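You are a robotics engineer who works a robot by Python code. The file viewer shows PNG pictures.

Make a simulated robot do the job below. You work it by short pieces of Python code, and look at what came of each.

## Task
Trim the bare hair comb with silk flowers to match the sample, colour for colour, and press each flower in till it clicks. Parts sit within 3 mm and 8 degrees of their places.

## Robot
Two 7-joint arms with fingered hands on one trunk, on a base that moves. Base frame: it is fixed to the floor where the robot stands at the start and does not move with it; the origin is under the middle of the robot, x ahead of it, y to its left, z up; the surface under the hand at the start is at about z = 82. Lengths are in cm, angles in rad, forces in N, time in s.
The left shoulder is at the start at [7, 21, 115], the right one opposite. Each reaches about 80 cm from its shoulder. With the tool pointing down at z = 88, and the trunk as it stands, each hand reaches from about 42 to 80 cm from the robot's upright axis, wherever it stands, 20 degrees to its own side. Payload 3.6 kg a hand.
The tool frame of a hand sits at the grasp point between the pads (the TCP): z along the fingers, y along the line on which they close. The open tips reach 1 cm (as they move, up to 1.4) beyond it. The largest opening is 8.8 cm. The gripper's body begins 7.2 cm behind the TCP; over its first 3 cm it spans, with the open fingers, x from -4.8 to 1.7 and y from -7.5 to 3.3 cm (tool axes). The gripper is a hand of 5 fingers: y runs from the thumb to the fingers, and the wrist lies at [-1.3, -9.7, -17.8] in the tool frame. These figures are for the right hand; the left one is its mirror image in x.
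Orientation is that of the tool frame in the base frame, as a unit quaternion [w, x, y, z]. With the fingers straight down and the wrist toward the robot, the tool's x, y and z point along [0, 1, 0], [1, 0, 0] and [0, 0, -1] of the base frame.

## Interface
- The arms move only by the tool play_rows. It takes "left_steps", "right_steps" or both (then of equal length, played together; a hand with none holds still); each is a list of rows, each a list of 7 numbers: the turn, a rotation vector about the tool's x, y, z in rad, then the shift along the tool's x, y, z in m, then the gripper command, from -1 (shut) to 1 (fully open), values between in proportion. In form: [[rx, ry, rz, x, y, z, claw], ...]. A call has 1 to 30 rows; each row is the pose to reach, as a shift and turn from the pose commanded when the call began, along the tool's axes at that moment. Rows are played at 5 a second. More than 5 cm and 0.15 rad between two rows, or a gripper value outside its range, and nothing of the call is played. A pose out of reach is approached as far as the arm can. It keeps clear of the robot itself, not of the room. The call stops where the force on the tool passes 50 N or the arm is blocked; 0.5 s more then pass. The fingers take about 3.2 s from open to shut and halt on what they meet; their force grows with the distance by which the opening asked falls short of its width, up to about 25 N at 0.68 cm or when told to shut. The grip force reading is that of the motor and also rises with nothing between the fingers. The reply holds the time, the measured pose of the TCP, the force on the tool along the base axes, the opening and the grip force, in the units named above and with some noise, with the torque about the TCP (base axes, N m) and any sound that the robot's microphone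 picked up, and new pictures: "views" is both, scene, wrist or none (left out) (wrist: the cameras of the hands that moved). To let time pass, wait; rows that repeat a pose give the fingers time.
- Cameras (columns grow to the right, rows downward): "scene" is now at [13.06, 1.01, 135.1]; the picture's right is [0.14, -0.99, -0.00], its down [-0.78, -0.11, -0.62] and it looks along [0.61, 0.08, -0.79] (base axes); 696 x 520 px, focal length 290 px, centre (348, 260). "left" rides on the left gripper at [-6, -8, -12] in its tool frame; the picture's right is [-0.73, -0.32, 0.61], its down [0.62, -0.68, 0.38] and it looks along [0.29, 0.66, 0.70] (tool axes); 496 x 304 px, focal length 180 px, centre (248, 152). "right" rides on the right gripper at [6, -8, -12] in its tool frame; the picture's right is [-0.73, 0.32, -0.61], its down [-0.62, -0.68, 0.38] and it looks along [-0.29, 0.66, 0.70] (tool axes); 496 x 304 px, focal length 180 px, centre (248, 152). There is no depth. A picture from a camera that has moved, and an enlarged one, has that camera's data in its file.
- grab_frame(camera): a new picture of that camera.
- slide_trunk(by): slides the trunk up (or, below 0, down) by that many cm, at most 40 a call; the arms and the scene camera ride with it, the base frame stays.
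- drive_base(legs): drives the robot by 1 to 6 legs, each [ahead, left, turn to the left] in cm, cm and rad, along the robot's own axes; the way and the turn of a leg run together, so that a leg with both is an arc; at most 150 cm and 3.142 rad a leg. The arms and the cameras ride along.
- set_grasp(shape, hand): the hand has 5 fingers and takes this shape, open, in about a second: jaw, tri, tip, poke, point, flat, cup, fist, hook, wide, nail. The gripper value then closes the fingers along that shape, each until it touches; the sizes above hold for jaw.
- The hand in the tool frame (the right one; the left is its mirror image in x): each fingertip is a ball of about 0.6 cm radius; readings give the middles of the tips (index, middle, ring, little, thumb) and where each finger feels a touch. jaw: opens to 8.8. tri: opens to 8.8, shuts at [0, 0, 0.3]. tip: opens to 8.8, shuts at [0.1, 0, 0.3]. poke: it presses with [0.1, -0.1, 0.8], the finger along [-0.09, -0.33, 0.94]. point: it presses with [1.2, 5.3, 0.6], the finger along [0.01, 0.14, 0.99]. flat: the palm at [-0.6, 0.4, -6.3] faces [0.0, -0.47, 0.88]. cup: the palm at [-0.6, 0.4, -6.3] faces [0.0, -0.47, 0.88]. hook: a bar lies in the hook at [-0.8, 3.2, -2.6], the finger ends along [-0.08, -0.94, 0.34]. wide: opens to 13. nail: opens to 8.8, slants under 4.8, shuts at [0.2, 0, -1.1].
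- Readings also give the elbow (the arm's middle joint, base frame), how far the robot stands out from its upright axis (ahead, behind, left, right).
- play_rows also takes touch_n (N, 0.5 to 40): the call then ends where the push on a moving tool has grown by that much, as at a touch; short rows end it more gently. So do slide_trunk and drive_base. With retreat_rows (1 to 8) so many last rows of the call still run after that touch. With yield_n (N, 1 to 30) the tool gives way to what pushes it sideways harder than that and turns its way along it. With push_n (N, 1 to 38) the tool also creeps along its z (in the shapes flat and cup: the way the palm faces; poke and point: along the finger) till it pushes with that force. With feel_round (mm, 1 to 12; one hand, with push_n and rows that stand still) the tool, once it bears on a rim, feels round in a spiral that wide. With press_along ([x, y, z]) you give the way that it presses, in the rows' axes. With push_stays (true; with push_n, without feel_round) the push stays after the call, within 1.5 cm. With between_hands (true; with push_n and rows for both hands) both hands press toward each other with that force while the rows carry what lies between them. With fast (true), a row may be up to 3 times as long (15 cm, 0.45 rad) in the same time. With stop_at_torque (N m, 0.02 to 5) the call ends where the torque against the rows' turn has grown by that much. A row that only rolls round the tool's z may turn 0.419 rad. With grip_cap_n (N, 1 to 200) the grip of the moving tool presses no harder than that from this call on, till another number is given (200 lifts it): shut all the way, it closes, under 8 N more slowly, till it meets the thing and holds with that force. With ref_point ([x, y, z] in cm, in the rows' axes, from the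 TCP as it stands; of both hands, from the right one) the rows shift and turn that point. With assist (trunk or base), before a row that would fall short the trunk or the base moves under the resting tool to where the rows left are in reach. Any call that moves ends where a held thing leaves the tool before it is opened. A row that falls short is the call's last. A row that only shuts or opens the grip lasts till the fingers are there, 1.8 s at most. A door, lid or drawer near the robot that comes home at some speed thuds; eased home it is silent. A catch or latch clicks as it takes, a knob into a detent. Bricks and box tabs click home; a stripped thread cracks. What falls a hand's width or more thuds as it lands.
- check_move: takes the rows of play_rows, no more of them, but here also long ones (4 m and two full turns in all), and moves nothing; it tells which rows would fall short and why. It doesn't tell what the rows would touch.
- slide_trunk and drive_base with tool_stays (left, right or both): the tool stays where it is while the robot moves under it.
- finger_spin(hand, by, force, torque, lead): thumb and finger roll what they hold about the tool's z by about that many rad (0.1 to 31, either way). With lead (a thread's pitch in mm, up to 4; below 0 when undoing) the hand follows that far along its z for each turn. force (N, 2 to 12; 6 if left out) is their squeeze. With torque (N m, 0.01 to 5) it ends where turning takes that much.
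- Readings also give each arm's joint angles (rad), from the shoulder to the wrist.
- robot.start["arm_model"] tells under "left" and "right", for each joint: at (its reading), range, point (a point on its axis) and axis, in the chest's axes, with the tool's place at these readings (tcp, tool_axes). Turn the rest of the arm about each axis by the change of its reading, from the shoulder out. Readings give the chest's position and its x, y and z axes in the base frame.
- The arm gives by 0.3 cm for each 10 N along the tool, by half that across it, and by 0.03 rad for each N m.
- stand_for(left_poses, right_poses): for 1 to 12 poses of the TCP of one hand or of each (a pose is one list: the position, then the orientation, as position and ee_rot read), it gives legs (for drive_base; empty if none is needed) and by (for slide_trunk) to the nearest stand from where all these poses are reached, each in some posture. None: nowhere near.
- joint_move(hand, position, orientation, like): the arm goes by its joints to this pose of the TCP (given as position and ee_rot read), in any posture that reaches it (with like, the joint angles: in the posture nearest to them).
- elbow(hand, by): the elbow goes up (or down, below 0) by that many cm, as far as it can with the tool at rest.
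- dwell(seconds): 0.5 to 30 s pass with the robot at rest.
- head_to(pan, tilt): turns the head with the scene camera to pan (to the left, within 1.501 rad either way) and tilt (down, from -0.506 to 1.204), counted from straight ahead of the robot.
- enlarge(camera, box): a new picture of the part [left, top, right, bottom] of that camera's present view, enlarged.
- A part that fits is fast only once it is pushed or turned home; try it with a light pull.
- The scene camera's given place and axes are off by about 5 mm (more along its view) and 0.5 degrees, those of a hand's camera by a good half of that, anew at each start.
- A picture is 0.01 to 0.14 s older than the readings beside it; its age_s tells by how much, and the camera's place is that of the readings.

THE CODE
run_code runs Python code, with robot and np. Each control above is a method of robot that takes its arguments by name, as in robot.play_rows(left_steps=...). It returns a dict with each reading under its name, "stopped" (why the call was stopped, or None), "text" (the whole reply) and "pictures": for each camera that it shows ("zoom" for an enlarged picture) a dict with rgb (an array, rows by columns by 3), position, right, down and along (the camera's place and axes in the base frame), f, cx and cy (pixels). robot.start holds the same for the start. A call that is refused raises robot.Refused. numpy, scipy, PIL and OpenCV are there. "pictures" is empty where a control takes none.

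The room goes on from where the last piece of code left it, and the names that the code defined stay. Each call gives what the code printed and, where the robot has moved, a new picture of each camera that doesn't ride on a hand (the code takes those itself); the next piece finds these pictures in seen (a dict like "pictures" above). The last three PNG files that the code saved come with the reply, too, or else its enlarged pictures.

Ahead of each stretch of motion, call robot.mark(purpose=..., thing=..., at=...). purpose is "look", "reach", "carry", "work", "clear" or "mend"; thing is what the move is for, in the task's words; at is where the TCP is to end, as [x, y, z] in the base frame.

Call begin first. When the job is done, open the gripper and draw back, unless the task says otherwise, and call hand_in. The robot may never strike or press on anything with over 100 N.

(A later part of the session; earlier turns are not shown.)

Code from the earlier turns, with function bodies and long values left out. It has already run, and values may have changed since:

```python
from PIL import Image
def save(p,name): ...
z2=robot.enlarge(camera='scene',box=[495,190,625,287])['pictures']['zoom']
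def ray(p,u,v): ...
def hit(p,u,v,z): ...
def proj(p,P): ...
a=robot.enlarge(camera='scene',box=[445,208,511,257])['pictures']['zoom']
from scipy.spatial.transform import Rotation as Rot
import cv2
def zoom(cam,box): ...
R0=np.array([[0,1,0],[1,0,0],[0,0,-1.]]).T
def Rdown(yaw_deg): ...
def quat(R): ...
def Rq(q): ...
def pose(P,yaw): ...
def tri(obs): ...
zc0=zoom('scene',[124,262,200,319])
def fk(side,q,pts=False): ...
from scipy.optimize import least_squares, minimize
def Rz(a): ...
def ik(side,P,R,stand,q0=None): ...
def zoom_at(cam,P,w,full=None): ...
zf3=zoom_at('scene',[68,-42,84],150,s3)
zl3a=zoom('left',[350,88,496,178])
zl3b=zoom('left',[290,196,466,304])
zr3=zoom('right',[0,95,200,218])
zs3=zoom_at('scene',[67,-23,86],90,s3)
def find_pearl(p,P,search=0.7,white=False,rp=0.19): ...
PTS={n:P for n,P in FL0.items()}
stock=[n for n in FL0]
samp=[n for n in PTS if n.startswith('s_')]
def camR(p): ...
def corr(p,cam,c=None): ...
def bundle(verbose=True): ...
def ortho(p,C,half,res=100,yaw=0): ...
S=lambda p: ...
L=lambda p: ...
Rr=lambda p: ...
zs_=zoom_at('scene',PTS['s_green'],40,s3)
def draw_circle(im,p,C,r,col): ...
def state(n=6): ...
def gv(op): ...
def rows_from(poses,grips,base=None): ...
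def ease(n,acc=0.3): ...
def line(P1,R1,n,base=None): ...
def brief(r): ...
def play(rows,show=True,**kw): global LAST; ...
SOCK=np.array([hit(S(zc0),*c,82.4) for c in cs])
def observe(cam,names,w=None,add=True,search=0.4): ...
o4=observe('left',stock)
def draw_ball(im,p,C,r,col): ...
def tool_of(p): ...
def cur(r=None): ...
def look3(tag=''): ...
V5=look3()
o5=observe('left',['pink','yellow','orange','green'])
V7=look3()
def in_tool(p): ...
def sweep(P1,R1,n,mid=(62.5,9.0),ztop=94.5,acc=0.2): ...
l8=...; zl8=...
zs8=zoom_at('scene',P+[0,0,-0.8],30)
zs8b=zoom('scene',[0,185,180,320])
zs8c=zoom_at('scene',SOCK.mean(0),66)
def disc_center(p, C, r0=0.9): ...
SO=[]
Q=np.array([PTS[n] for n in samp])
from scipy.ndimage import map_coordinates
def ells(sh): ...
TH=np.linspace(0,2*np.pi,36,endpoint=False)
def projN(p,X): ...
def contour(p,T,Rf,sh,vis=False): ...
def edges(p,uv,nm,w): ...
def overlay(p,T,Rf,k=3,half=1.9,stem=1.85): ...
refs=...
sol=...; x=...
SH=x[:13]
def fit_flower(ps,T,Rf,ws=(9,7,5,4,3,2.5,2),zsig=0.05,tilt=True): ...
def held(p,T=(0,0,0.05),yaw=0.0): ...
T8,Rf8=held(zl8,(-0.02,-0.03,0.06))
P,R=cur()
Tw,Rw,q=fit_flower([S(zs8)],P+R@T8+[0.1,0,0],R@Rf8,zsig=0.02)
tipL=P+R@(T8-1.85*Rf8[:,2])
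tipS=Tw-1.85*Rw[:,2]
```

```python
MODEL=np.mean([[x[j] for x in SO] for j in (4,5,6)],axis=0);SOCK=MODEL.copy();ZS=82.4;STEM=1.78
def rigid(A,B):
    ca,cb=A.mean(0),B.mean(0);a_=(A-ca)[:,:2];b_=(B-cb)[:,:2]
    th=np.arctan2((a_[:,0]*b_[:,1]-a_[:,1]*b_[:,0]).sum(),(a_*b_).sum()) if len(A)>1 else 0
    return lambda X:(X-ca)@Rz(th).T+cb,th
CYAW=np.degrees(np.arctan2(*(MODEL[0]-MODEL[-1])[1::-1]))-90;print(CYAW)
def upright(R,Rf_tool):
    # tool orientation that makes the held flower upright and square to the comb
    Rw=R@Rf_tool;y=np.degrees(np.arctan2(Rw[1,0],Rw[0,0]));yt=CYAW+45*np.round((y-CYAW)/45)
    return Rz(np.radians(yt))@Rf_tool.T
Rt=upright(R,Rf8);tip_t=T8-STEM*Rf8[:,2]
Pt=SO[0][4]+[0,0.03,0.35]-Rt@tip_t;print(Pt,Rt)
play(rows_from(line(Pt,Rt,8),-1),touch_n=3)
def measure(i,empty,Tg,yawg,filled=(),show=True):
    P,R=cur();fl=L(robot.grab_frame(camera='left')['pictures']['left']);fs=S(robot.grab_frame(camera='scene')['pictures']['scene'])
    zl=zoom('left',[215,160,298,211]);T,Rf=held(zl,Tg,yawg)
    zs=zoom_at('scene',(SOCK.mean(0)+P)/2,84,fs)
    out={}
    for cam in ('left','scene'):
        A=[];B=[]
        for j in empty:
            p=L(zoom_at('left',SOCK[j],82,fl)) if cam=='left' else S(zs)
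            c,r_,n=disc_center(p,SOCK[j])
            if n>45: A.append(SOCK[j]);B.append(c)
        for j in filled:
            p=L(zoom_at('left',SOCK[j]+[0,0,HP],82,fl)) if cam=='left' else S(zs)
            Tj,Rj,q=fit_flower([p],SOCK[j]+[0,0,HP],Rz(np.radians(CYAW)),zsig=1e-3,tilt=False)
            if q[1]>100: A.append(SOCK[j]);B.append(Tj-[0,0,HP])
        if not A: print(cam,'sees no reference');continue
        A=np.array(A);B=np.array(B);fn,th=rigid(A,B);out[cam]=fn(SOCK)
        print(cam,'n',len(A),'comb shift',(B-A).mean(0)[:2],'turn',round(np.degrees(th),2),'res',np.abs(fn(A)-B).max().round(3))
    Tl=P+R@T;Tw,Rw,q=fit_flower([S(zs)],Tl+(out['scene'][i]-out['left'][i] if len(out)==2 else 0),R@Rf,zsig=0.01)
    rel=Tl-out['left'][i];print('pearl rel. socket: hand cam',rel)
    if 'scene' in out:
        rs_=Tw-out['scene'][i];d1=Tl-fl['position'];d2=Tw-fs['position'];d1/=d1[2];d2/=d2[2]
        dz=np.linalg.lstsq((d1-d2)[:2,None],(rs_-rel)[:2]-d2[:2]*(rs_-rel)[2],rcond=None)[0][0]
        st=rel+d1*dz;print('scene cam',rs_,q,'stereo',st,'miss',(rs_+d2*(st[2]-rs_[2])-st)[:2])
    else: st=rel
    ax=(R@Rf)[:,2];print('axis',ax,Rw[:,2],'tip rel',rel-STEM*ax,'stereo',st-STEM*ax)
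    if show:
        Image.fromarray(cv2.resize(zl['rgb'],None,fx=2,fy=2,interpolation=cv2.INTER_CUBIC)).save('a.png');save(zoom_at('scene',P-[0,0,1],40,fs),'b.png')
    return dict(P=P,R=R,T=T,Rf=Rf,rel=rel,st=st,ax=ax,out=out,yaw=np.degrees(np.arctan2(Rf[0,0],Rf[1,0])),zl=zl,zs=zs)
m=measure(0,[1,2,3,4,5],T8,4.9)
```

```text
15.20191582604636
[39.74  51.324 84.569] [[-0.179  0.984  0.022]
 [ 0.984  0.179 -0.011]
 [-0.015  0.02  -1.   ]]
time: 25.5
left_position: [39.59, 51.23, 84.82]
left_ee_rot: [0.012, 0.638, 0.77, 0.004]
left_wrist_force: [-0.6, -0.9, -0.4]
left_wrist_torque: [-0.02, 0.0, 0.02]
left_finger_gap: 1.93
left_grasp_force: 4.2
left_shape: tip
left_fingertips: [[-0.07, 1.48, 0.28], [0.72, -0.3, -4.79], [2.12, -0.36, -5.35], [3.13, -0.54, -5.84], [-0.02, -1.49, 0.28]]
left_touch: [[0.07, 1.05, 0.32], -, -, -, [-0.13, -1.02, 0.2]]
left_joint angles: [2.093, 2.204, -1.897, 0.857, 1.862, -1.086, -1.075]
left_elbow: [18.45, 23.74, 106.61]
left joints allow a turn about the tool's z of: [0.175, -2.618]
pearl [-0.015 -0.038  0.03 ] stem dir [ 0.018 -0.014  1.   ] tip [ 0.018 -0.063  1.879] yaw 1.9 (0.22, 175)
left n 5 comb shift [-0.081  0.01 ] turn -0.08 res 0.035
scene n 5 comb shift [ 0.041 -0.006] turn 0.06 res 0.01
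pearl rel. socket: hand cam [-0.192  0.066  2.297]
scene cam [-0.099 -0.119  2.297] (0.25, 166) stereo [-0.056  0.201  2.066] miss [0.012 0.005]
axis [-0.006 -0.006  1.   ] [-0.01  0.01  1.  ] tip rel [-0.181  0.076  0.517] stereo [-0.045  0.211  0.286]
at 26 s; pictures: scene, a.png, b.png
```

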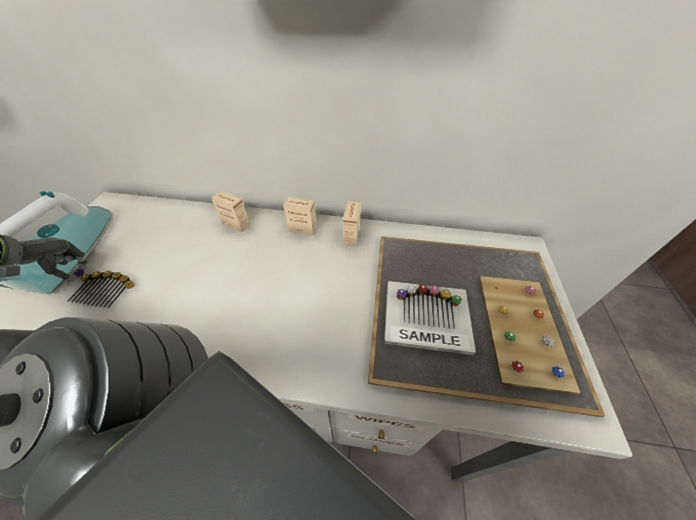

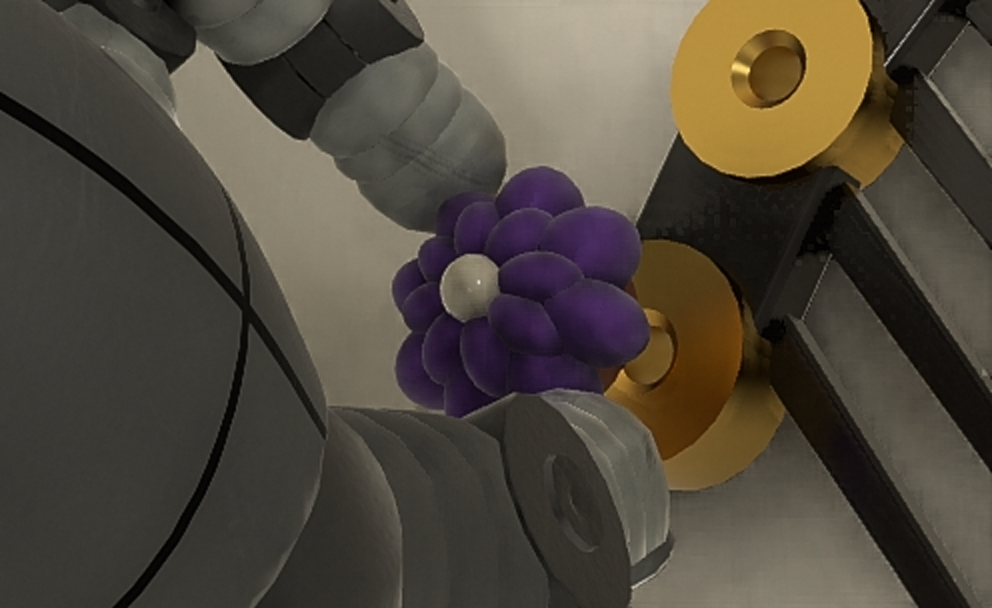

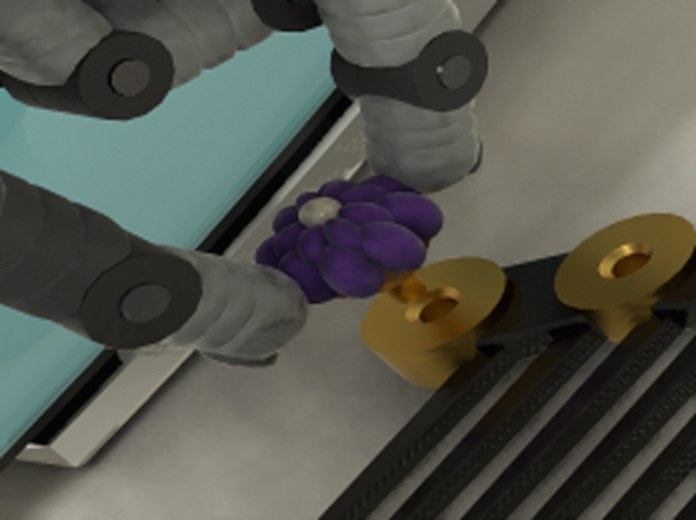

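```python
grid={'purple':(18,7),'yellow':(12,7),'green':(6,7),'red':(0,7),'pink':(18,0),'orange':(12,0),'white':(6,0),'blue':(0,0)}
def simil(A,B):
    a_=A-A.mean(0);b_=B-B.mean(0);za=a_[:,0]+1j*a_[:,1];zb_=b_[:,0]+1j*b_[:,1];k=(za.conj()*zb_).sum()/(abs(za)**2).sum()
    return abs(k),np.degrees(np.angle(k)),np.abs(zb_-k*za).round(3)
def fit_up(p,T,yaw=16.85):
    return fit_flower([p],T,Rz(np.radians(yaw)),ws=(5,4,3,2.5,2),zsig=1e-3,tilt=False)
sets={'V5':{**{n:L(o5[n][0]) for n in o5},'purple':L(V5[0])},'o4':{n:L(o4[n][0]) for n in o4},'zf3':{n:S(zf3) for n in stock},'z2':{n:S(z2) for n in stock},'zl3a':{n:L(zl3a) for n in ['pink','orange','purple','yellow','green']},'zr3':{n:Rr(zr3) for n in stock}}
FF={}
for k,d in sets.items():
    B={n:fit_up(p,[*PTS[n][:2],84.82])[0] for n,p in d.items()};FF[k]=B
    sc,an,res=simil(np.array([grid[n] for n in B],float),np.array(list(B.values())))
    cz=list(d.values())[0]['position'][2]
    print(k,round(sc,4),round(an,2),res,'z for scale 1',round(cz-(cz-84.82)/sc,3),B['purple'])
for n in stock:
    print(n,tri([(sets[k][n],*proj(sets[k][n],FF[k][n])) for k in sets if n in sets[k]]))
for p in (L(zl3b),S(zs3),S(a)):
    B=np.array([fit_up(p,[*PTS[n][:2],86.12])[0] for n in samp]);print('sample',simil(MODEL,B),B[0])
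fl=L(robot.grab_frame(camera='left')['pictures']['left'])
B=np.array([disc_center(L(zoom_at('left',SOCK[j],82,fl)),SOCK[j])[0] for j in range(6)]);print(B-SOCK,simil(MODEL[1:],B[1:]),fl['position'])
```

```text
V5 0.999 16.84 [0.008 0.008 0.003 0.006 0.002] z for scale 1 84.808 [ 75.826 -35.949  84.82 ]
o4 1.0003 16.75 [0.002 0.009 0.008 0.01  0.015 0.021] z for scale 1 84.825 [ 75.861 -35.954  84.82 ]
zf3 0.9988 16.84 [0.007 0.015 0.016 0.018 0.004 0.012 0.003 0.004] z for scale 1 84.76 [ 75.829 -35.947  84.82 ]
z2 0.9991 16.85 [0.004 0.025 0.04  0.02  0.005 0.037 0.017 0.012] z for scale 1 84.776 [ 75.786 -35.922  84.82 ]
zl3a 1.0006 16.86 [0.008 0.009 0.002 0.013 0.004] z for scale 1 84.84 [ 75.876 -35.951  84.82 ]
zr3 0.9997 16.67 [0.014 0.018 0.028 0.029 0.004 0.032 0.045 0.04 ] z for scale 1 84.806 [ 75.837 -35.933  84.82 ]
purple (array([ 75.86 , -35.948,  84.792]), array([0.008, 0.016, 0.008, 0.025, 0.027, 0.026]))
pink (array([ 77.879, -42.651,  84.805]), array([0.003, 0.014, 0.004, 0.026, 0.038, 0.03 ]))
yellow (array([ 70.115, -37.688,  84.768]), array([0.014, 0.008, 0.002, 0.024, 0.029, 0.026]))
orange (array([ 72.12 , -44.372,  84.802]), array([0.013, 0.02 , 0.006, 0.025, 0.048, 0.051]))
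green (array([ 64.36 , -39.415,  84.803]), array([0.009, 0.018, 0.004, 0.022, 0.032, 0.045]))
white (array([ 66.349, -46.105,  84.836]), array([0.013, 0.024, 0.003, 0.032]))
red (array([ 58.612, -41.145,  84.803]), array([0.017, 0.012, 0.006]))
blue (array([ 60.573, -47.784,  84.89 ]), array([0.027, 0.021, 0.009]))
sample (np.float64(0.9994909260577345), np.float64(1.7406805404845842), array([0.003, 0.002, 0.007, 0.004, 0.006, 0.002])) [ 64.219 -17.317  86.12 ]
sample (np.float64(0.9991399762071439), np.float64(1.6707923860856266), array([0.01 , 0.005, 0.026, 0.007, 0.003, 0.004])) [ 64.25  -17.322  86.12 ]
sample (np.float64(0.9989042682453743), np.float64(1.670663783779311), array([0.009, 0.008, 0.017, 0.011, 0.003, 0.005])) [ 64.214 -17.309  86.12 ]
[[-0.042 -0.178  0.   ]
 [-0.084  0.046  0.   ]
 [-0.078  0.027  0.   ]
 [-0.078  0.01   0.   ]
 [-0.076 -0.008  0.   ]
 [-0.09  -0.024  0.   ]] (np.float64(1.0072935183337708), np.float64(-0.07715472620729405), array([0.001, 0.001, 0.001, 0.004, 0.002])) [32.537 44.384 96.544]
at 26 s; pictures: 159_zoom.png, 160_zoom.png, 161_zoom.png
```

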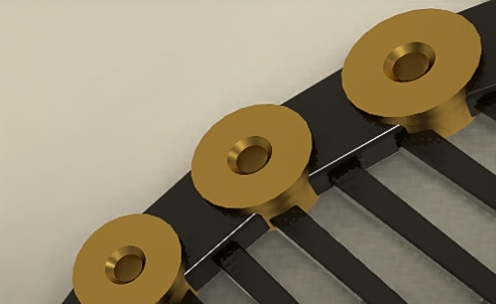

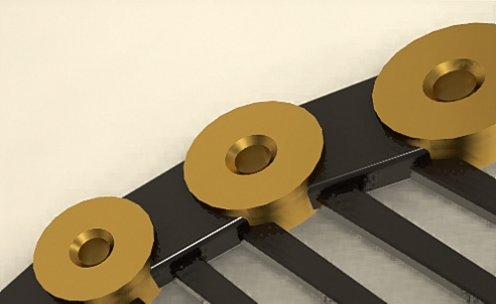

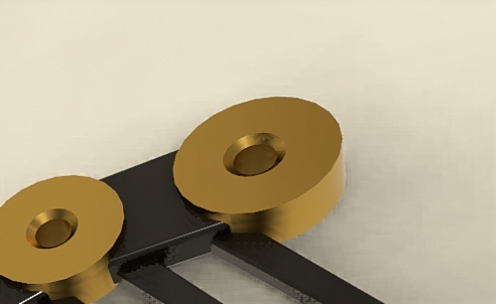

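```python
k_=(11.95+0.055)/11.95
SH=SH*np.array([k_]*5+[1]+[k_]*5+[1,k_])
G=np.array([[*grid[n],0] for n in stock],float);B=np.array([FF['zf3'][n] for n in stock])+[0.02,0,-0.01]
fn,th=rigid(G,B);STOCK={n:q for n,q in zip(stock,fn(G))};BYAW=np.degrees(th);print(STOCK,BYAW)
HP=1.1
def measure(i,empty,Tg,yawg,filled=(),show=True):
    P,R=cur();fl=L(robot.grab_frame(camera='left')['pictures']['left']);fs=S(robot.grab_frame(camera='scene')['pictures']['scene'])
    zl=zoom('left',[215,160,298,211]);T,Rf=held(zl,Tg,yawg)
    zs=zoom_at('scene',(SOCK.mean(0)+P)/2,90,fs)
    out={}
    for cam in ('left','scene'):
        A=[];B=[];o=(fl if cam=='left' else fs)['position']
        for j in empty:
            p=L(zoom_at('left',SOCK[j],82,fl)) if cam=='left' else S(zs)
            c,r_,n=disc_center(p,SOCK[j])
            if n>45: A.append(SOCK[j]);B.append(c)
        for j in filled:
            p=L(zoom_at('left',SOCK[j]+[0,0,HP],82,fl)) if cam=='left' else S(zs)
            sh=(np.array(B)-np.array(A)).mean(0) if A else 0
            Tj,Rj,q=fit_flower([p],SOCK[j]+[0,0,HP]+sh,Rz(np.radians(CYAW)),zsig=1e-3,tilt=False)
            if q[1]>90 and q[0]<0.45: A.append(SOCK[j]+[0,0,HP]);B.append(Tj)
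        if not A: print(cam,'sees no reference');continue
        A=np.array(A);B=np.array(B);c0=SOCK.mean(0)
        tf=lambda x,X:(X-c0)@Rz(x[3]).T+c0+x[:3]
        def f(x):
            X=tf(x,A);Y=o+(X-o)*((B[:,2]-o[2])/(X[:,2]-o[2]))[:,None]
            return np.r_[(Y-B)[:,:2].ravel()/0.008,x[2]/(0.08 if cam=='left' else 0.005),x[3]/0.02]
        sol=least_squares(f,np.zeros(4));out[cam]=tf(sol.x,SOCK)
        print(cam,'n',len(A),'comb shift',sol.x[:3],'turn',round(np.degrees(sol.x[3]),2),'res',(np.abs(sol.fun[:-2]).max()*0.008).round(3))
    Tl=P+R@T;Tw,Rw,q=fit_flower([S(zs)],Tl+(out['scene'][i]-out['left'][i] if len(out)==2 else 0),R@Rf,zsig=0.01)
    rel=Tl-out.get('left',SOCK)[i];print('pearl rel. socket: hand cam',rel)
    if 'scene' in out:
        rs_=Tw-out['scene'][i];d1=Tl-fl['position'];d2=Tw-fs['position'];d1/=d1[2];d2/=d2[2]
        dz=np.linalg.lstsq((d1-d2)[:2,None],(rs_-rel)[:2]-d2[:2]*(rs_-rel)[2],rcond=None)[0][0]
        st=rel+d1*dz;print('scene cam',rs_,q,'stereo',st,'miss',(rs_+d2*(st[2]-rs_[2])-st)[:2])
    else: st=rel
    ax=(R@Rf)[:,2];print('axis',ax,Rw[:,2],'TIP rel',rel-STEM*ax,'stereo',st-STEM*ax)
    if show:
        Image.fromarray(cv2.resize(zl['rgb'],None,fx=2,fy=2,interpolation=cv2.INTER_CUBIC)).save('a.png');save(zoom_at('scene',P-[0,0,1],50,fs),'b.png')
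    return dict(P=P,R=R,T=T,Rf=Rf,rel=rel,st=st,ax=ax,out=out,yaw=np.degrees(np.arctan2(Rf[0,0],Rf[1,0])),zl=zl,zs=zs)
m=measure(0,[1,2,3,4,5],m['T']+[0.02,0.03,0.05],1.9)
```

```text
{'purple': array([ 75.852, -35.936,  84.81 ]), 'pink': array([ 77.88 , -42.635,  84.81 ]), 'yellow': array([ 70.11 , -37.673,  84.81 ]), 'orange': array([ 72.137, -44.373,  84.81 ]), 'green': array([ 64.367, -39.411,  84.81 ]), 'white': array([ 66.394, -46.111,  84.81 ]), 'red': array([ 58.624, -41.149,  84.81 ]), 'blue': array([ 60.652, -47.849,  84.81 ])} 16.837076910159105
pearl [ 0.007 -0.007  0.076] stem dir [ 0.018 -0.015  1.   ] tip [ 0.041 -0.035  1.925] yaw 1.9 (0.23, 175)
left n 5 comb shift [-0.151  0.007  0.099] turn -0.08 res 0.004
scene n 5 comb shift [ 0.027 -0.015 -0.001] turn 0.01 res 0.011
pearl rel. socket: hand cam [-0.093  0.097  2.152]
scene cam [-0.064  0.087  2.152] (0.24, 166) stereo [-0.08   0.11   2.129] miss [0.021 0.009]
axis [-0.005 -0.006  1.   ] [-0.009  0.016  1.   ] TIP rel [-0.085  0.107  0.372] stereo [-0.072  0.12   0.349]
at 26 s; pictures: a.png, b.png
```

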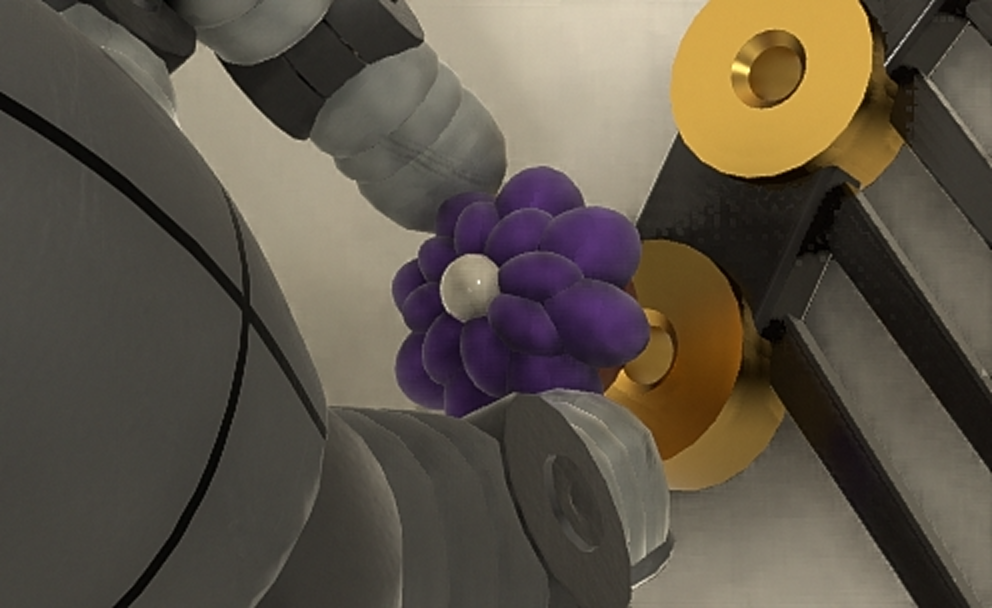

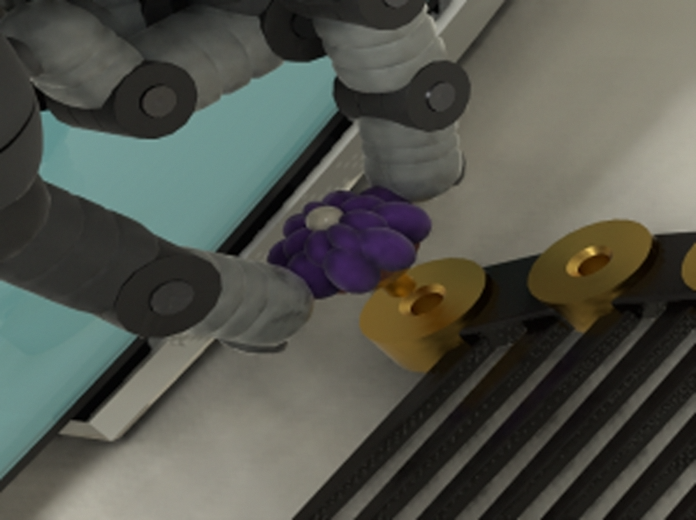

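```python
def feed(m,dxy,depths,touch=3,grip=-1,**kw):
    P,R=cur()
    ps=[(P+np.array([dxy[0],dxy[1],-d]),R) for d in depths]
    return play(rows_from(ps,grip),touch_n=touch,**kw)
robot.mark(purpose='work',thing='purple silk flower',at=[39.7,51.2,83.6])
feed(m,(0.075,-0.10),[0.1,0.2,0.33,0.46,0.6,0.74,0.88,1.0,1.1,1.2])
m=measure(0,[1,2,3,4,5],m['T'],m['yaw'])
```

```text
time: 28.0
left_position: [39.89, 51.27, 83.88]
left_ee_rot: [0.012, 0.638, 0.77, 0.004]
left_wrist_force: [0.3, 0.1, 1.7]
left_wrist_torque: [0.01, 0.03, -0.01]
left_finger_gap: 1.67
left_grasp_force: 6.5
left_shape: tip
left_fingertips: [[0.01, 1.43, 0.25], [0.67, -0.12, -4.82], [2.09, -0.41, -5.46], [3.05, -0.49, -5.91], [0.09, -1.53, 0.31]]
left_touch: [[-0.05, 1.11, 0.34], -, -, -, [0.02, -0.98, 0.3]]
left_joint angles: [2.124, 2.201, -1.927, 0.838, 1.859, -1.075, -1.091]
left_elbow: [18.61, 23.86, 106.28]
left joints allow a turn about the tool's z of: [0.175, -0.698]
heard: snap
stopped in row 10 (left hand): the force on the tool changed by as much as was asked; the commanded pose now lies on the row's line, as far along as the tool got
pearl [ 0.023 -0.01   0.058] stem dir [ 0.015 -0.029  0.999] tip [ 0.05  -0.063  1.907] yaw 0.1 (0.25, 163)
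left n 5 comb shift [-0.126 -0.007  0.072] turn -0.9 res 0.002
scene n 5 comb shift [ 0.09   0.    -0.001] turn -0.72 res 0.012
pearl rel. socket: hand cam [-0.028 -0.024  1.266]
scene cam [ 0.006 -0.026  1.267] (0.26, 166) stereo [-0.018 -0.015  1.25 ] miss [0.028 0.012]
axis [ 0.009 -0.001  1.   ] [0.007 0.017 1.   ] TIP rel [-0.044 -0.022 -0.513] stereo [-0.034 -0.012 -0.53 ]
at 28 s; pictures: scene, a.png, b.png
```

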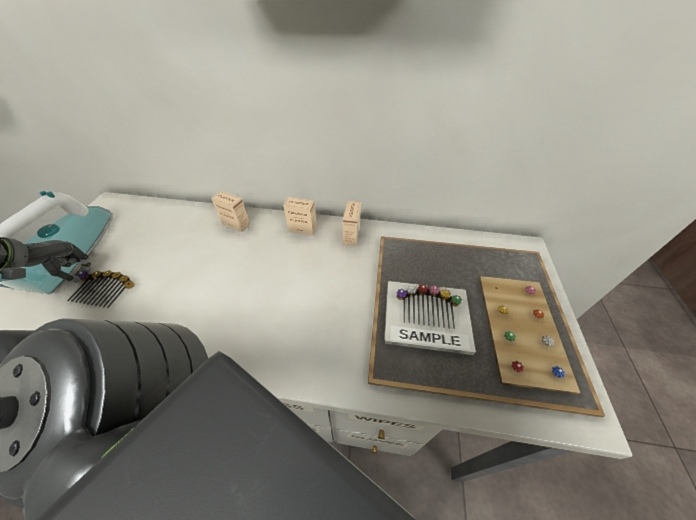

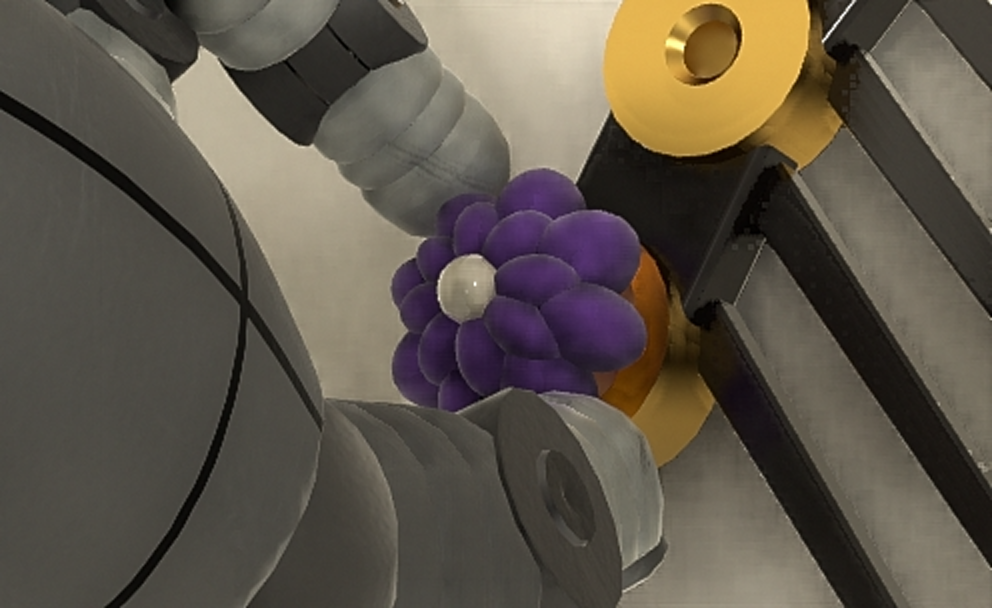

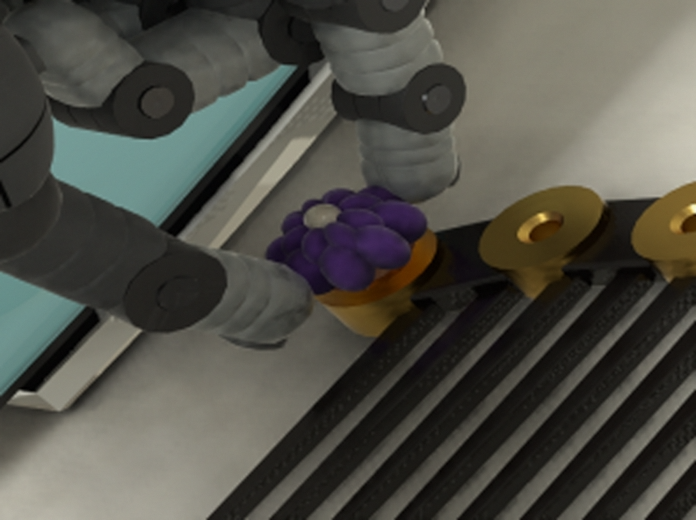

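```python
p=S(zs_);ims=[]
im=cv2.resize(p['rgb'],None,fx=2,fy=2,interpolation=cv2.INTER_CUBIC);p2=dict(p,f=p['f']*2,cx=p['cx']*2,cy=p['cy']*2)
for n in ('s_green','s_yellow'):
    T,_,q=fit_flower([p],[*PTS[n][:2],86.1],Rz(np.radians(16.85)),zsig=1e-3,tilt=False);print(T,q)
    for h,col in ((1.1,(255,0,0)),(1.26,(0,0,255))): draw_circle(im,p2,T-[0,0,h],0.9,col)
Image.fromarray(im[200:860,60:900]).save('a.png')
```

```text
[ 67.563 -28.237  86.1  ] (0.24, 191)
[ 68.101 -25.857  86.1  ] (0.25, 197)
at 28 s; pictures: a.png
```

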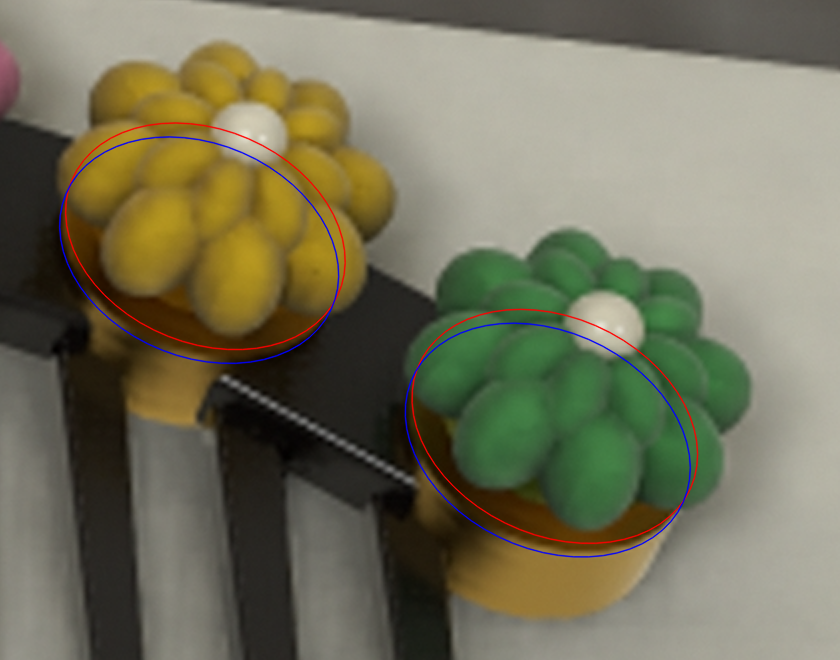

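```python
SOCK=m['out']['scene'].copy();SOCK[:,2]=ZS
def upd_yaw():
    global CYAW
    CYAW=np.degrees(np.arctan2(*(SOCK[0]-SOCK[-1])[1::-1]))-90
upd_yaw()
feed(m,(0,0),[0.07,0.14,0.2,0.2,0.2],touch=7)
m=measure(0,[1,2,3,4,5],m['T'],m['yaw'])
```

```text
time: 29.7
left_position: [39.67, 51.2, 83.82]
left_ee_rot: [0.012, 0.638, 0.77, 0.004]
left_wrist_force: [0.6, 0.5, 2.8]
left_mean force: [0.38, 0.33, 1.88]
left_wrist_torque: [0.02, 0.0, 0.01]
left_finger_gap: 1.86
left_grasp_force: 8.2
left_shape: tip
left_fingertips: [[0.01, 1.47, 0.27], [0.73, -0.24, -4.69], [2.15, -0.37, -5.4], [3.1, -0.5, -5.8], [-0.04, -1.38, 0.11]]
left_touch: [[-0.16, 1.05, 0.35], -, -, -, [0.0, -1.03, 0.2]]
left_joint angles: [2.126, 2.203, -1.929, 0.838, 1.859, -1.073, -1.093]
left_elbow: [18.46, 24.08, 106.17]
left joints allow a turn about the tool's z of: [0.175, -0.698]
pearl [0.021 0.05  0.029] stem dir [ 0.015 -0.027  1.   ] tip [ 0.048 -0.001  1.878] yaw 0.4 (0.26, 163)
left n 5 comb shift [-0.119  0.01  -0.001] turn -0.01 res 0.003
scene n 5 comb shift [ 0.002 -0.074 -0.001] turn 0.14 res 0.013
pearl rel. socket: hand cam [0.014 0.015 1.204]
scene cam [0.017 0.057 1.204] (0.26, 159) stereo [-0.012 -0.01   1.246] miss [0.019 0.008]
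axis [0.007 0.001 1.   ] [0.003 0.017 1.   ] TIP rel [ 0.002  0.013 -0.576] stereo [-0.024 -0.012 -0.534]
at 30 s; pictures: scene, a.png, b.png
```

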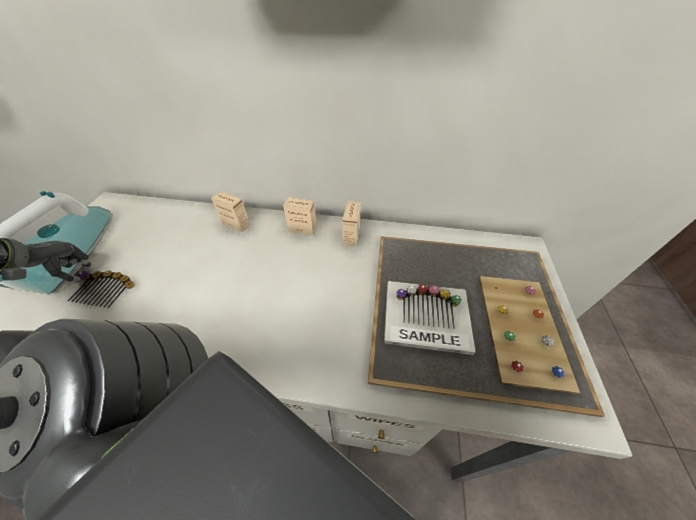

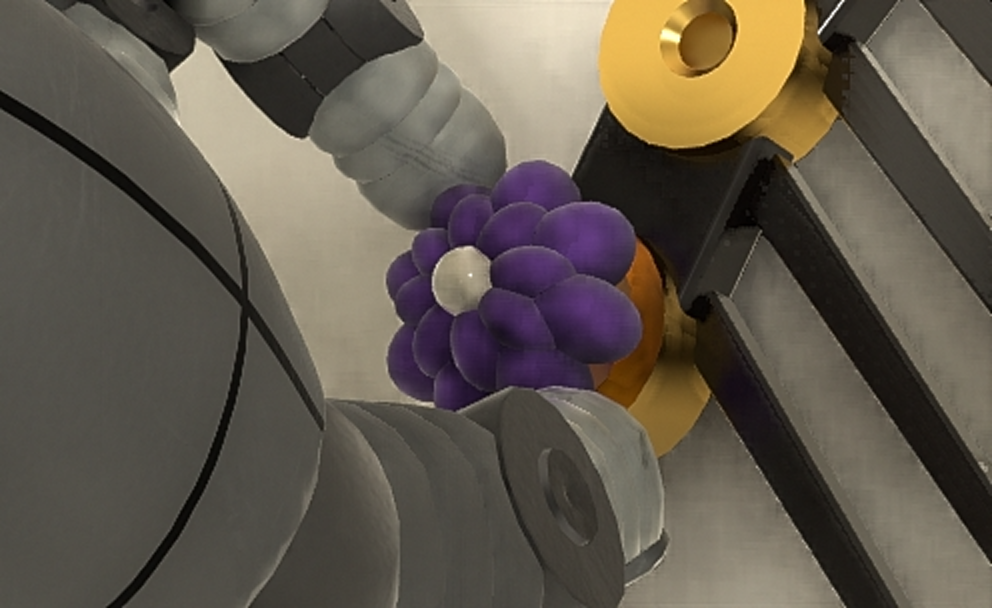

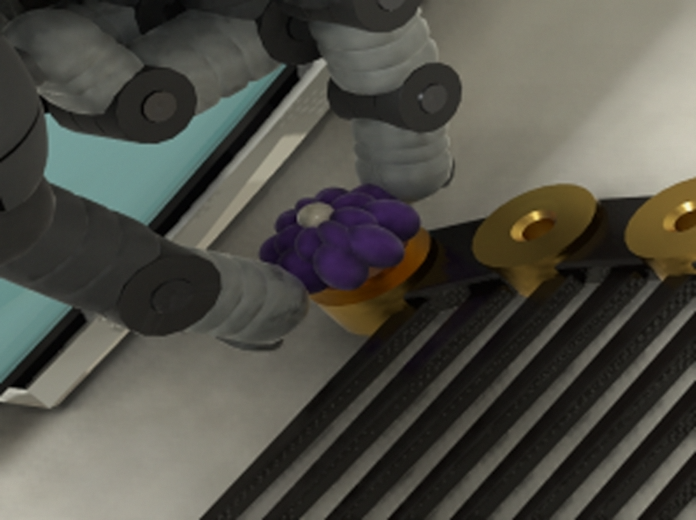

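```python
feed(m,(0,0),[-0.15,-0.3,-0.4],touch=6)
m=measure(0,[1,2],m['T'],m['yaw'])
```

```text
time: 30.6
left_position: [39.84, 51.24, 84.02]
left_ee_rot: [0.012, 0.638, 0.77, 0.004]
left_wrist_force: [-0.7, 0.3, 0.7]
left_wrist_torque: [0.0, 0.01, 0.04]
left_finger_gap: 1.71
left_grasp_force: 4.5
left_shape: tip
left_fingertips: [[0.01, 1.47, 0.27], [0.73, -0.25, -4.96], [2.09, -0.41, -5.48], [3.08, -0.48, -5.96], [0.01, -1.5, 0.15]]
left_touch: [[-0.12, 1.14, 0.39], -, -, -, [-0.13, -1.03, 0.21]]
left_joint angles: [2.121, 2.203, -1.922, 0.84, 1.859, -1.077, -1.089]
left_elbow: [18.56, 23.97, 106.14]
left joints allow a turn about the tool's z of: [0.175, -2.618]
pearl [-0.056 -0.015  0.02 ] stem dir [ 0.022 -0.034  0.999] tip [-0.016 -0.077  1.868] yaw 0.9 (0.23, 173)
left n 2 comb shift [-0.044  0.045  0.103] turn -0.1 res 0.005
scene n 2 comb shift [0.009 0.065 0.   ] turn 0.09 res 0.01
pearl rel. socket: hand cam [-0.102 -0.088  1.378]
scene cam [-0.037 -0.165  1.378] (0.27, 158) stereo [-0.037 -0.024  1.269] miss [0.026 0.011]
axis [ 0.014 -0.007  1.   ] [0.009 0.01  1.   ] TIP rel [-0.126 -0.075 -0.402] stereo [-0.061 -0.012 -0.511]
at 31 s; pictures: scene, a.png, b.png
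```

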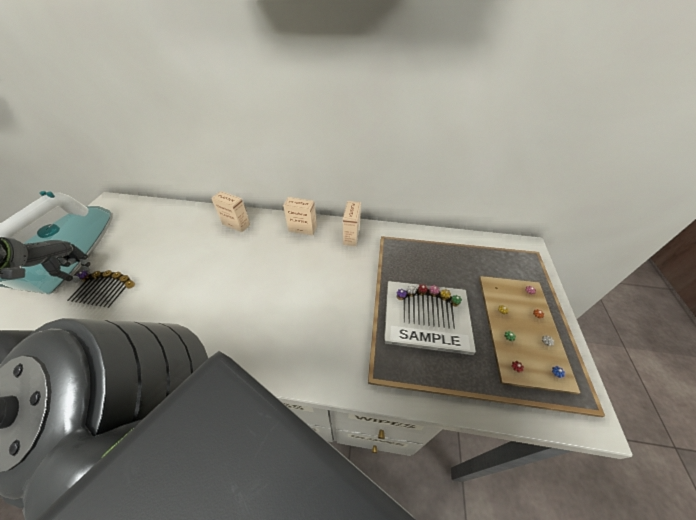

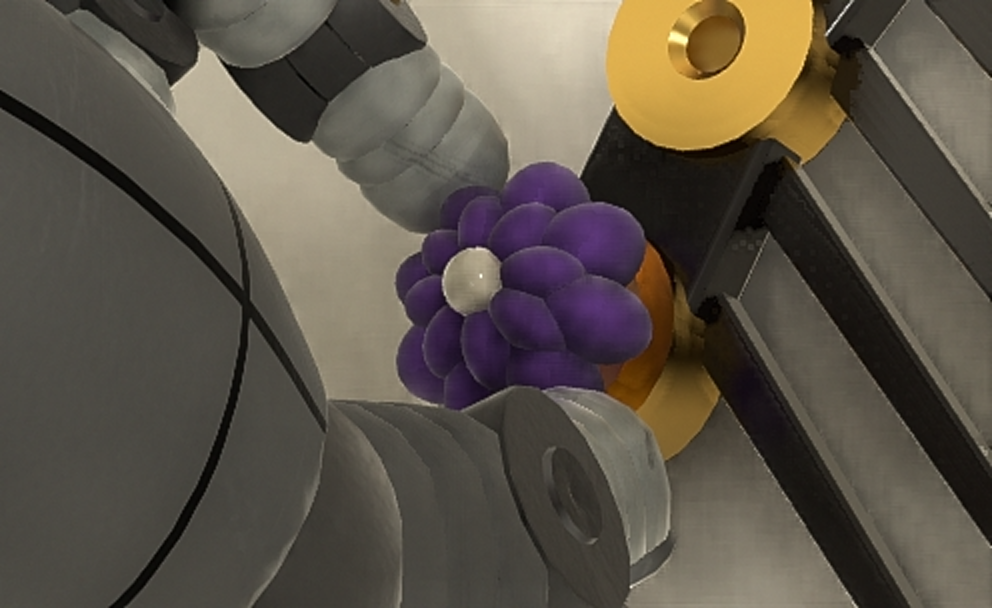

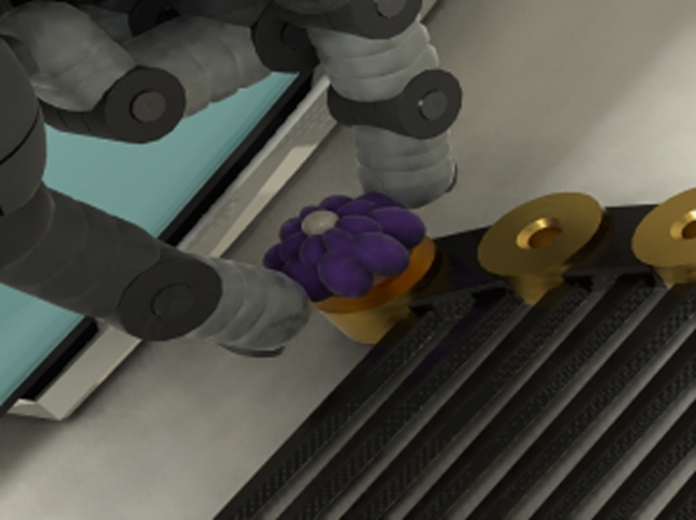

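```python
feed(m,(0,0),[-0.13,-0.25],touch=6)
m=measure(0,[1,2],m['T'],m['yaw'])
```

```text
time: 31.4
left_position: [39.62, 51.15, 84.23]
left_ee_rot: [0.011, 0.638, 0.77, 0.004]
left_wrist_force: [-0.3, 0.6, -0.5]
left_wrist_torque: [0.0, -0.01, -0.04]
left_finger_gap: 1.7
left_grasp_force: 4.6
left_shape: tip
left_fingertips: [[0.01, 1.47, 0.27], [0.7, -0.2, -4.81], [1.98, -0.41, -5.4], [3.11, -0.57, -5.79], [-0.03, -1.51, 0.35]]
left_touch: [[-0.07, 1.12, 0.34], -, -, -, [-0.11, -0.96, 0.3]]
left_joint angles: [2.11, 2.206, -1.911, 0.853, 1.857, -1.079, -1.079]
left_elbow: [18.52, 23.9, 106.52]
left joints allow a turn about the tool's z of: [0.175, -2.618]
pearl [-0.06  -0.012  0.013] stem dir [ 0.041 -0.033  0.999] tip [ 0.015 -0.072  1.861] yaw 1.0 (0.23, 167)
left n 2 comb shift [0.012 0.124 0.278] turn -0.49 res 0.013
scene n 2 comb shift [0.008 0.339 0.001] turn -0.74 res 0.034
pearl rel. socket: hand cam [-0.231 -0.197  1.588]
scene cam [-0.138 -0.442  1.589] (0.27, 158) stereo [-0.055 -0.024  1.292] miss [-0.012 -0.005]
axis [ 0.018 -0.027  0.999] [ 0.006 -0.005  1.   ] TIP rel [-0.262 -0.149 -0.191] stereo [-0.086  0.024 -0.487]
at 31 s; pictures: scene, a.png, b.png
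```

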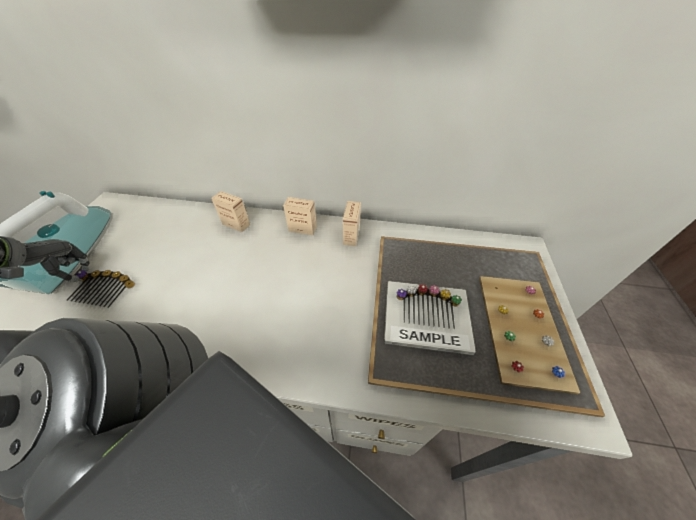

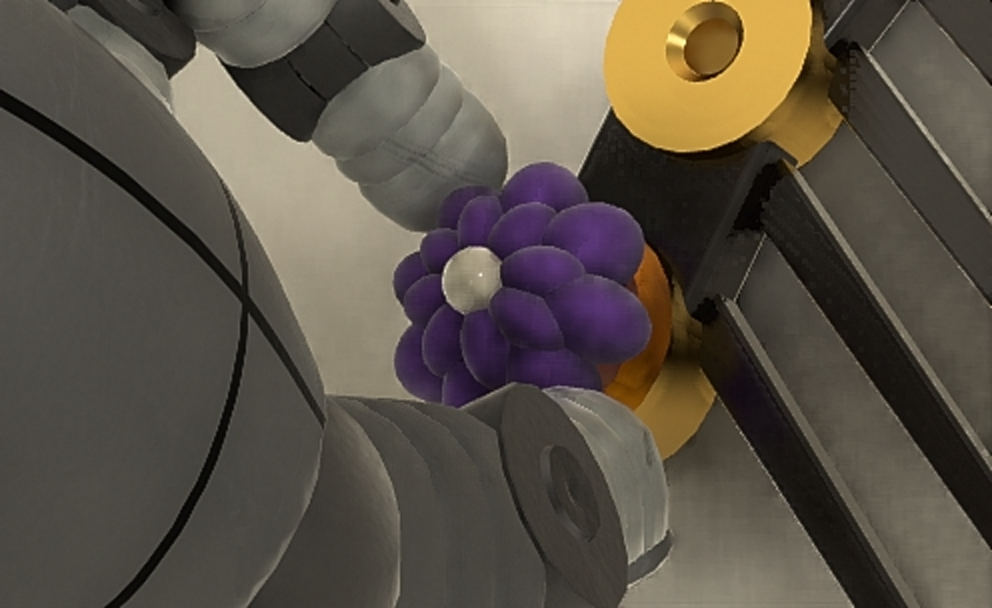

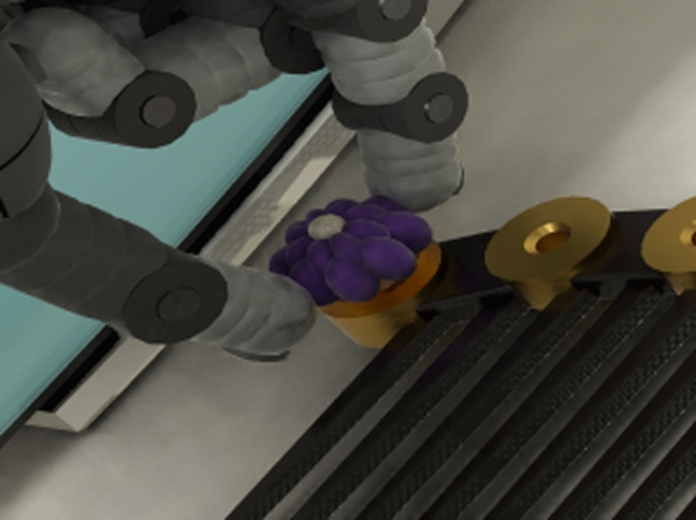

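```python
def release(name,down):
    P,R=cur();Pd=P-[0,0,down]
    robot.mark(purpose='clear',thing=name+' silk flower',at=[float(x) for x in Pd+[0,0,4.5]])
    ps=[(P-[0,0,down/2],R),(Pd,R),(Pd,R),(Pd,R)]+[(Pd+[0,0,h],R) for h in (0.3,1.0,2.1,3.4,4.5)]
    return play(rows_from(ps,[-1,-1]+[gv(3.4)]*7))
PYAW=BYAW-45
def to_flower(name):
    robot.mark(purpose='reach',thing=name+' silk flower',at=[float(STOCK[name][0]),float(STOCK[name][1]),84.9])
    rows=rows_from(sweep([*STOCK[name][:2],88.3],Rdown(PYAW),28),gv(3.4))
    ck=robot.check_move(left_steps=rows)
    if not ck['text'].startswith('every row is in reach'): print(ck['text']);return None
    play(rows)
    return locate(name)
LEFT=[n for n in stock if n!='purple']
def locate(name):
    # where the flower stands, as the hand camera sees it now
    P,R=cur();fl=L(robot.grab_frame(camera='left')['pictures']['left']);A=[];B=[];N=[]
    for n in LEFT:
        u,v=proj(fl,STOCK[n])
        if not((n==name or 275<u<475) and 15<v<285): continue
        p=L(zoom_at('left',STOCK[n],82,fl))
        best=max((fit_flower([p],STOCK[n]+[dx,dy,0],Rz(np.radians(BYAW)),zsig=1e-3,tilt=False) for dx,dy in ((0,0),(.15,0),(-.15,0),(0,.15),(0,-.15))),key=lambda t:t[2][1])
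        T,Rf,q=best;print(n,T-STOCK[n],q)
        if q[1]>110: A.append(STOCK[n]);B.append(T);N.append(n)
        if n==name: Tn=T;Image.fromarray(overlay(p,T,Rf)).save('b.png')
    sc=simil(np.array(A),np.array(B))[0] if len(A)>1 else 1
    Tn=fl['position']+(Tn-fl['position'])/sc
    Image.fromarray(cv2.resize(fl['rgb'],None,fx=2,fy=2,interpolation=cv2.INTER_CUBIC)).save('a.png')
    print('scale',round(sc,4),'flower',Tn,'tcp',P,'in tool',R.T@(Tn-P))
    return Tn
r_=release('purple',0.35)
save(zoom_at('scene',SOCK.mean(0)+[0,0,2],100),'c.png')
if r_['stopped'] is None and r_['left_finger_gap']>3: Tn=to_flower('white')
```

```text
time: 34.7
left_position: [39.8, 51.08, 88.61]
left_ee_rot: [0.011, 0.638, 0.77, 0.004]
left_wrist_force: [-0.4, 0.3, -0.1]
left_wrist_torque: [0.03, 0.0, 0.05]
left_finger_gap: 3.23
left_grasp_force: 0.1
left_shape: tip
left_fingertips: [[0.01, 2.31, 0.43], [0.63, -0.28, -3.98], [2.08, -0.49, -4.71], [3.03, -0.66, -5.19], [0.11, -2.44, 0.24]]
left_joint angles: [1.997, 2.211, -1.787, 0.935, 1.847, -1.126, -0.995]
left_elbow: [17.32, 24.11, 108.36]
left joints allow a turn about the tool's z of: [0.349, -2.443]
max step 4.612097459220608
time: 41.5
left_position: [66.4, -46.31, 88.47]
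left_ee_rot: [0.002, 0.858, 0.514, -0.001]
left_wrist_force: [-0.8, 0.1, 0.0]
left_wrist_torque: [0.01, 0.04, 0.02]
left_finger_gap: 3.23
left_grasp_force: 0.1
left_shape: tip
left_fingertips: [[0.01, 2.31, 0.43], [0.63, -0.28, -3.98], [2.08, -0.49, -4.71], [3.03, -0.66, -5.19], [0.11, -2.44, 0.24]]
left_joint angles: [1.513, 0.045, -1.792, 1.438, 0.892, -1.108, 1.34]
left_elbow: [56.06, -11.89, 113.02]
left joints allow a turn about the tool's z of: [1.745, -0.873]
white [-0.006  0.036 -0.   ] (0.25, 163)
blue [ 0.014  0.039 -0.   ] (0.21, 192)
scale 0.9966 flower [ 66.421 -46.071  84.757] tcp [ 66.466 -46.199  88.291] in tool [ 0.1   -0.101  3.534]
at 42 s; pictures: scene, c.png, b.png, a.png
```

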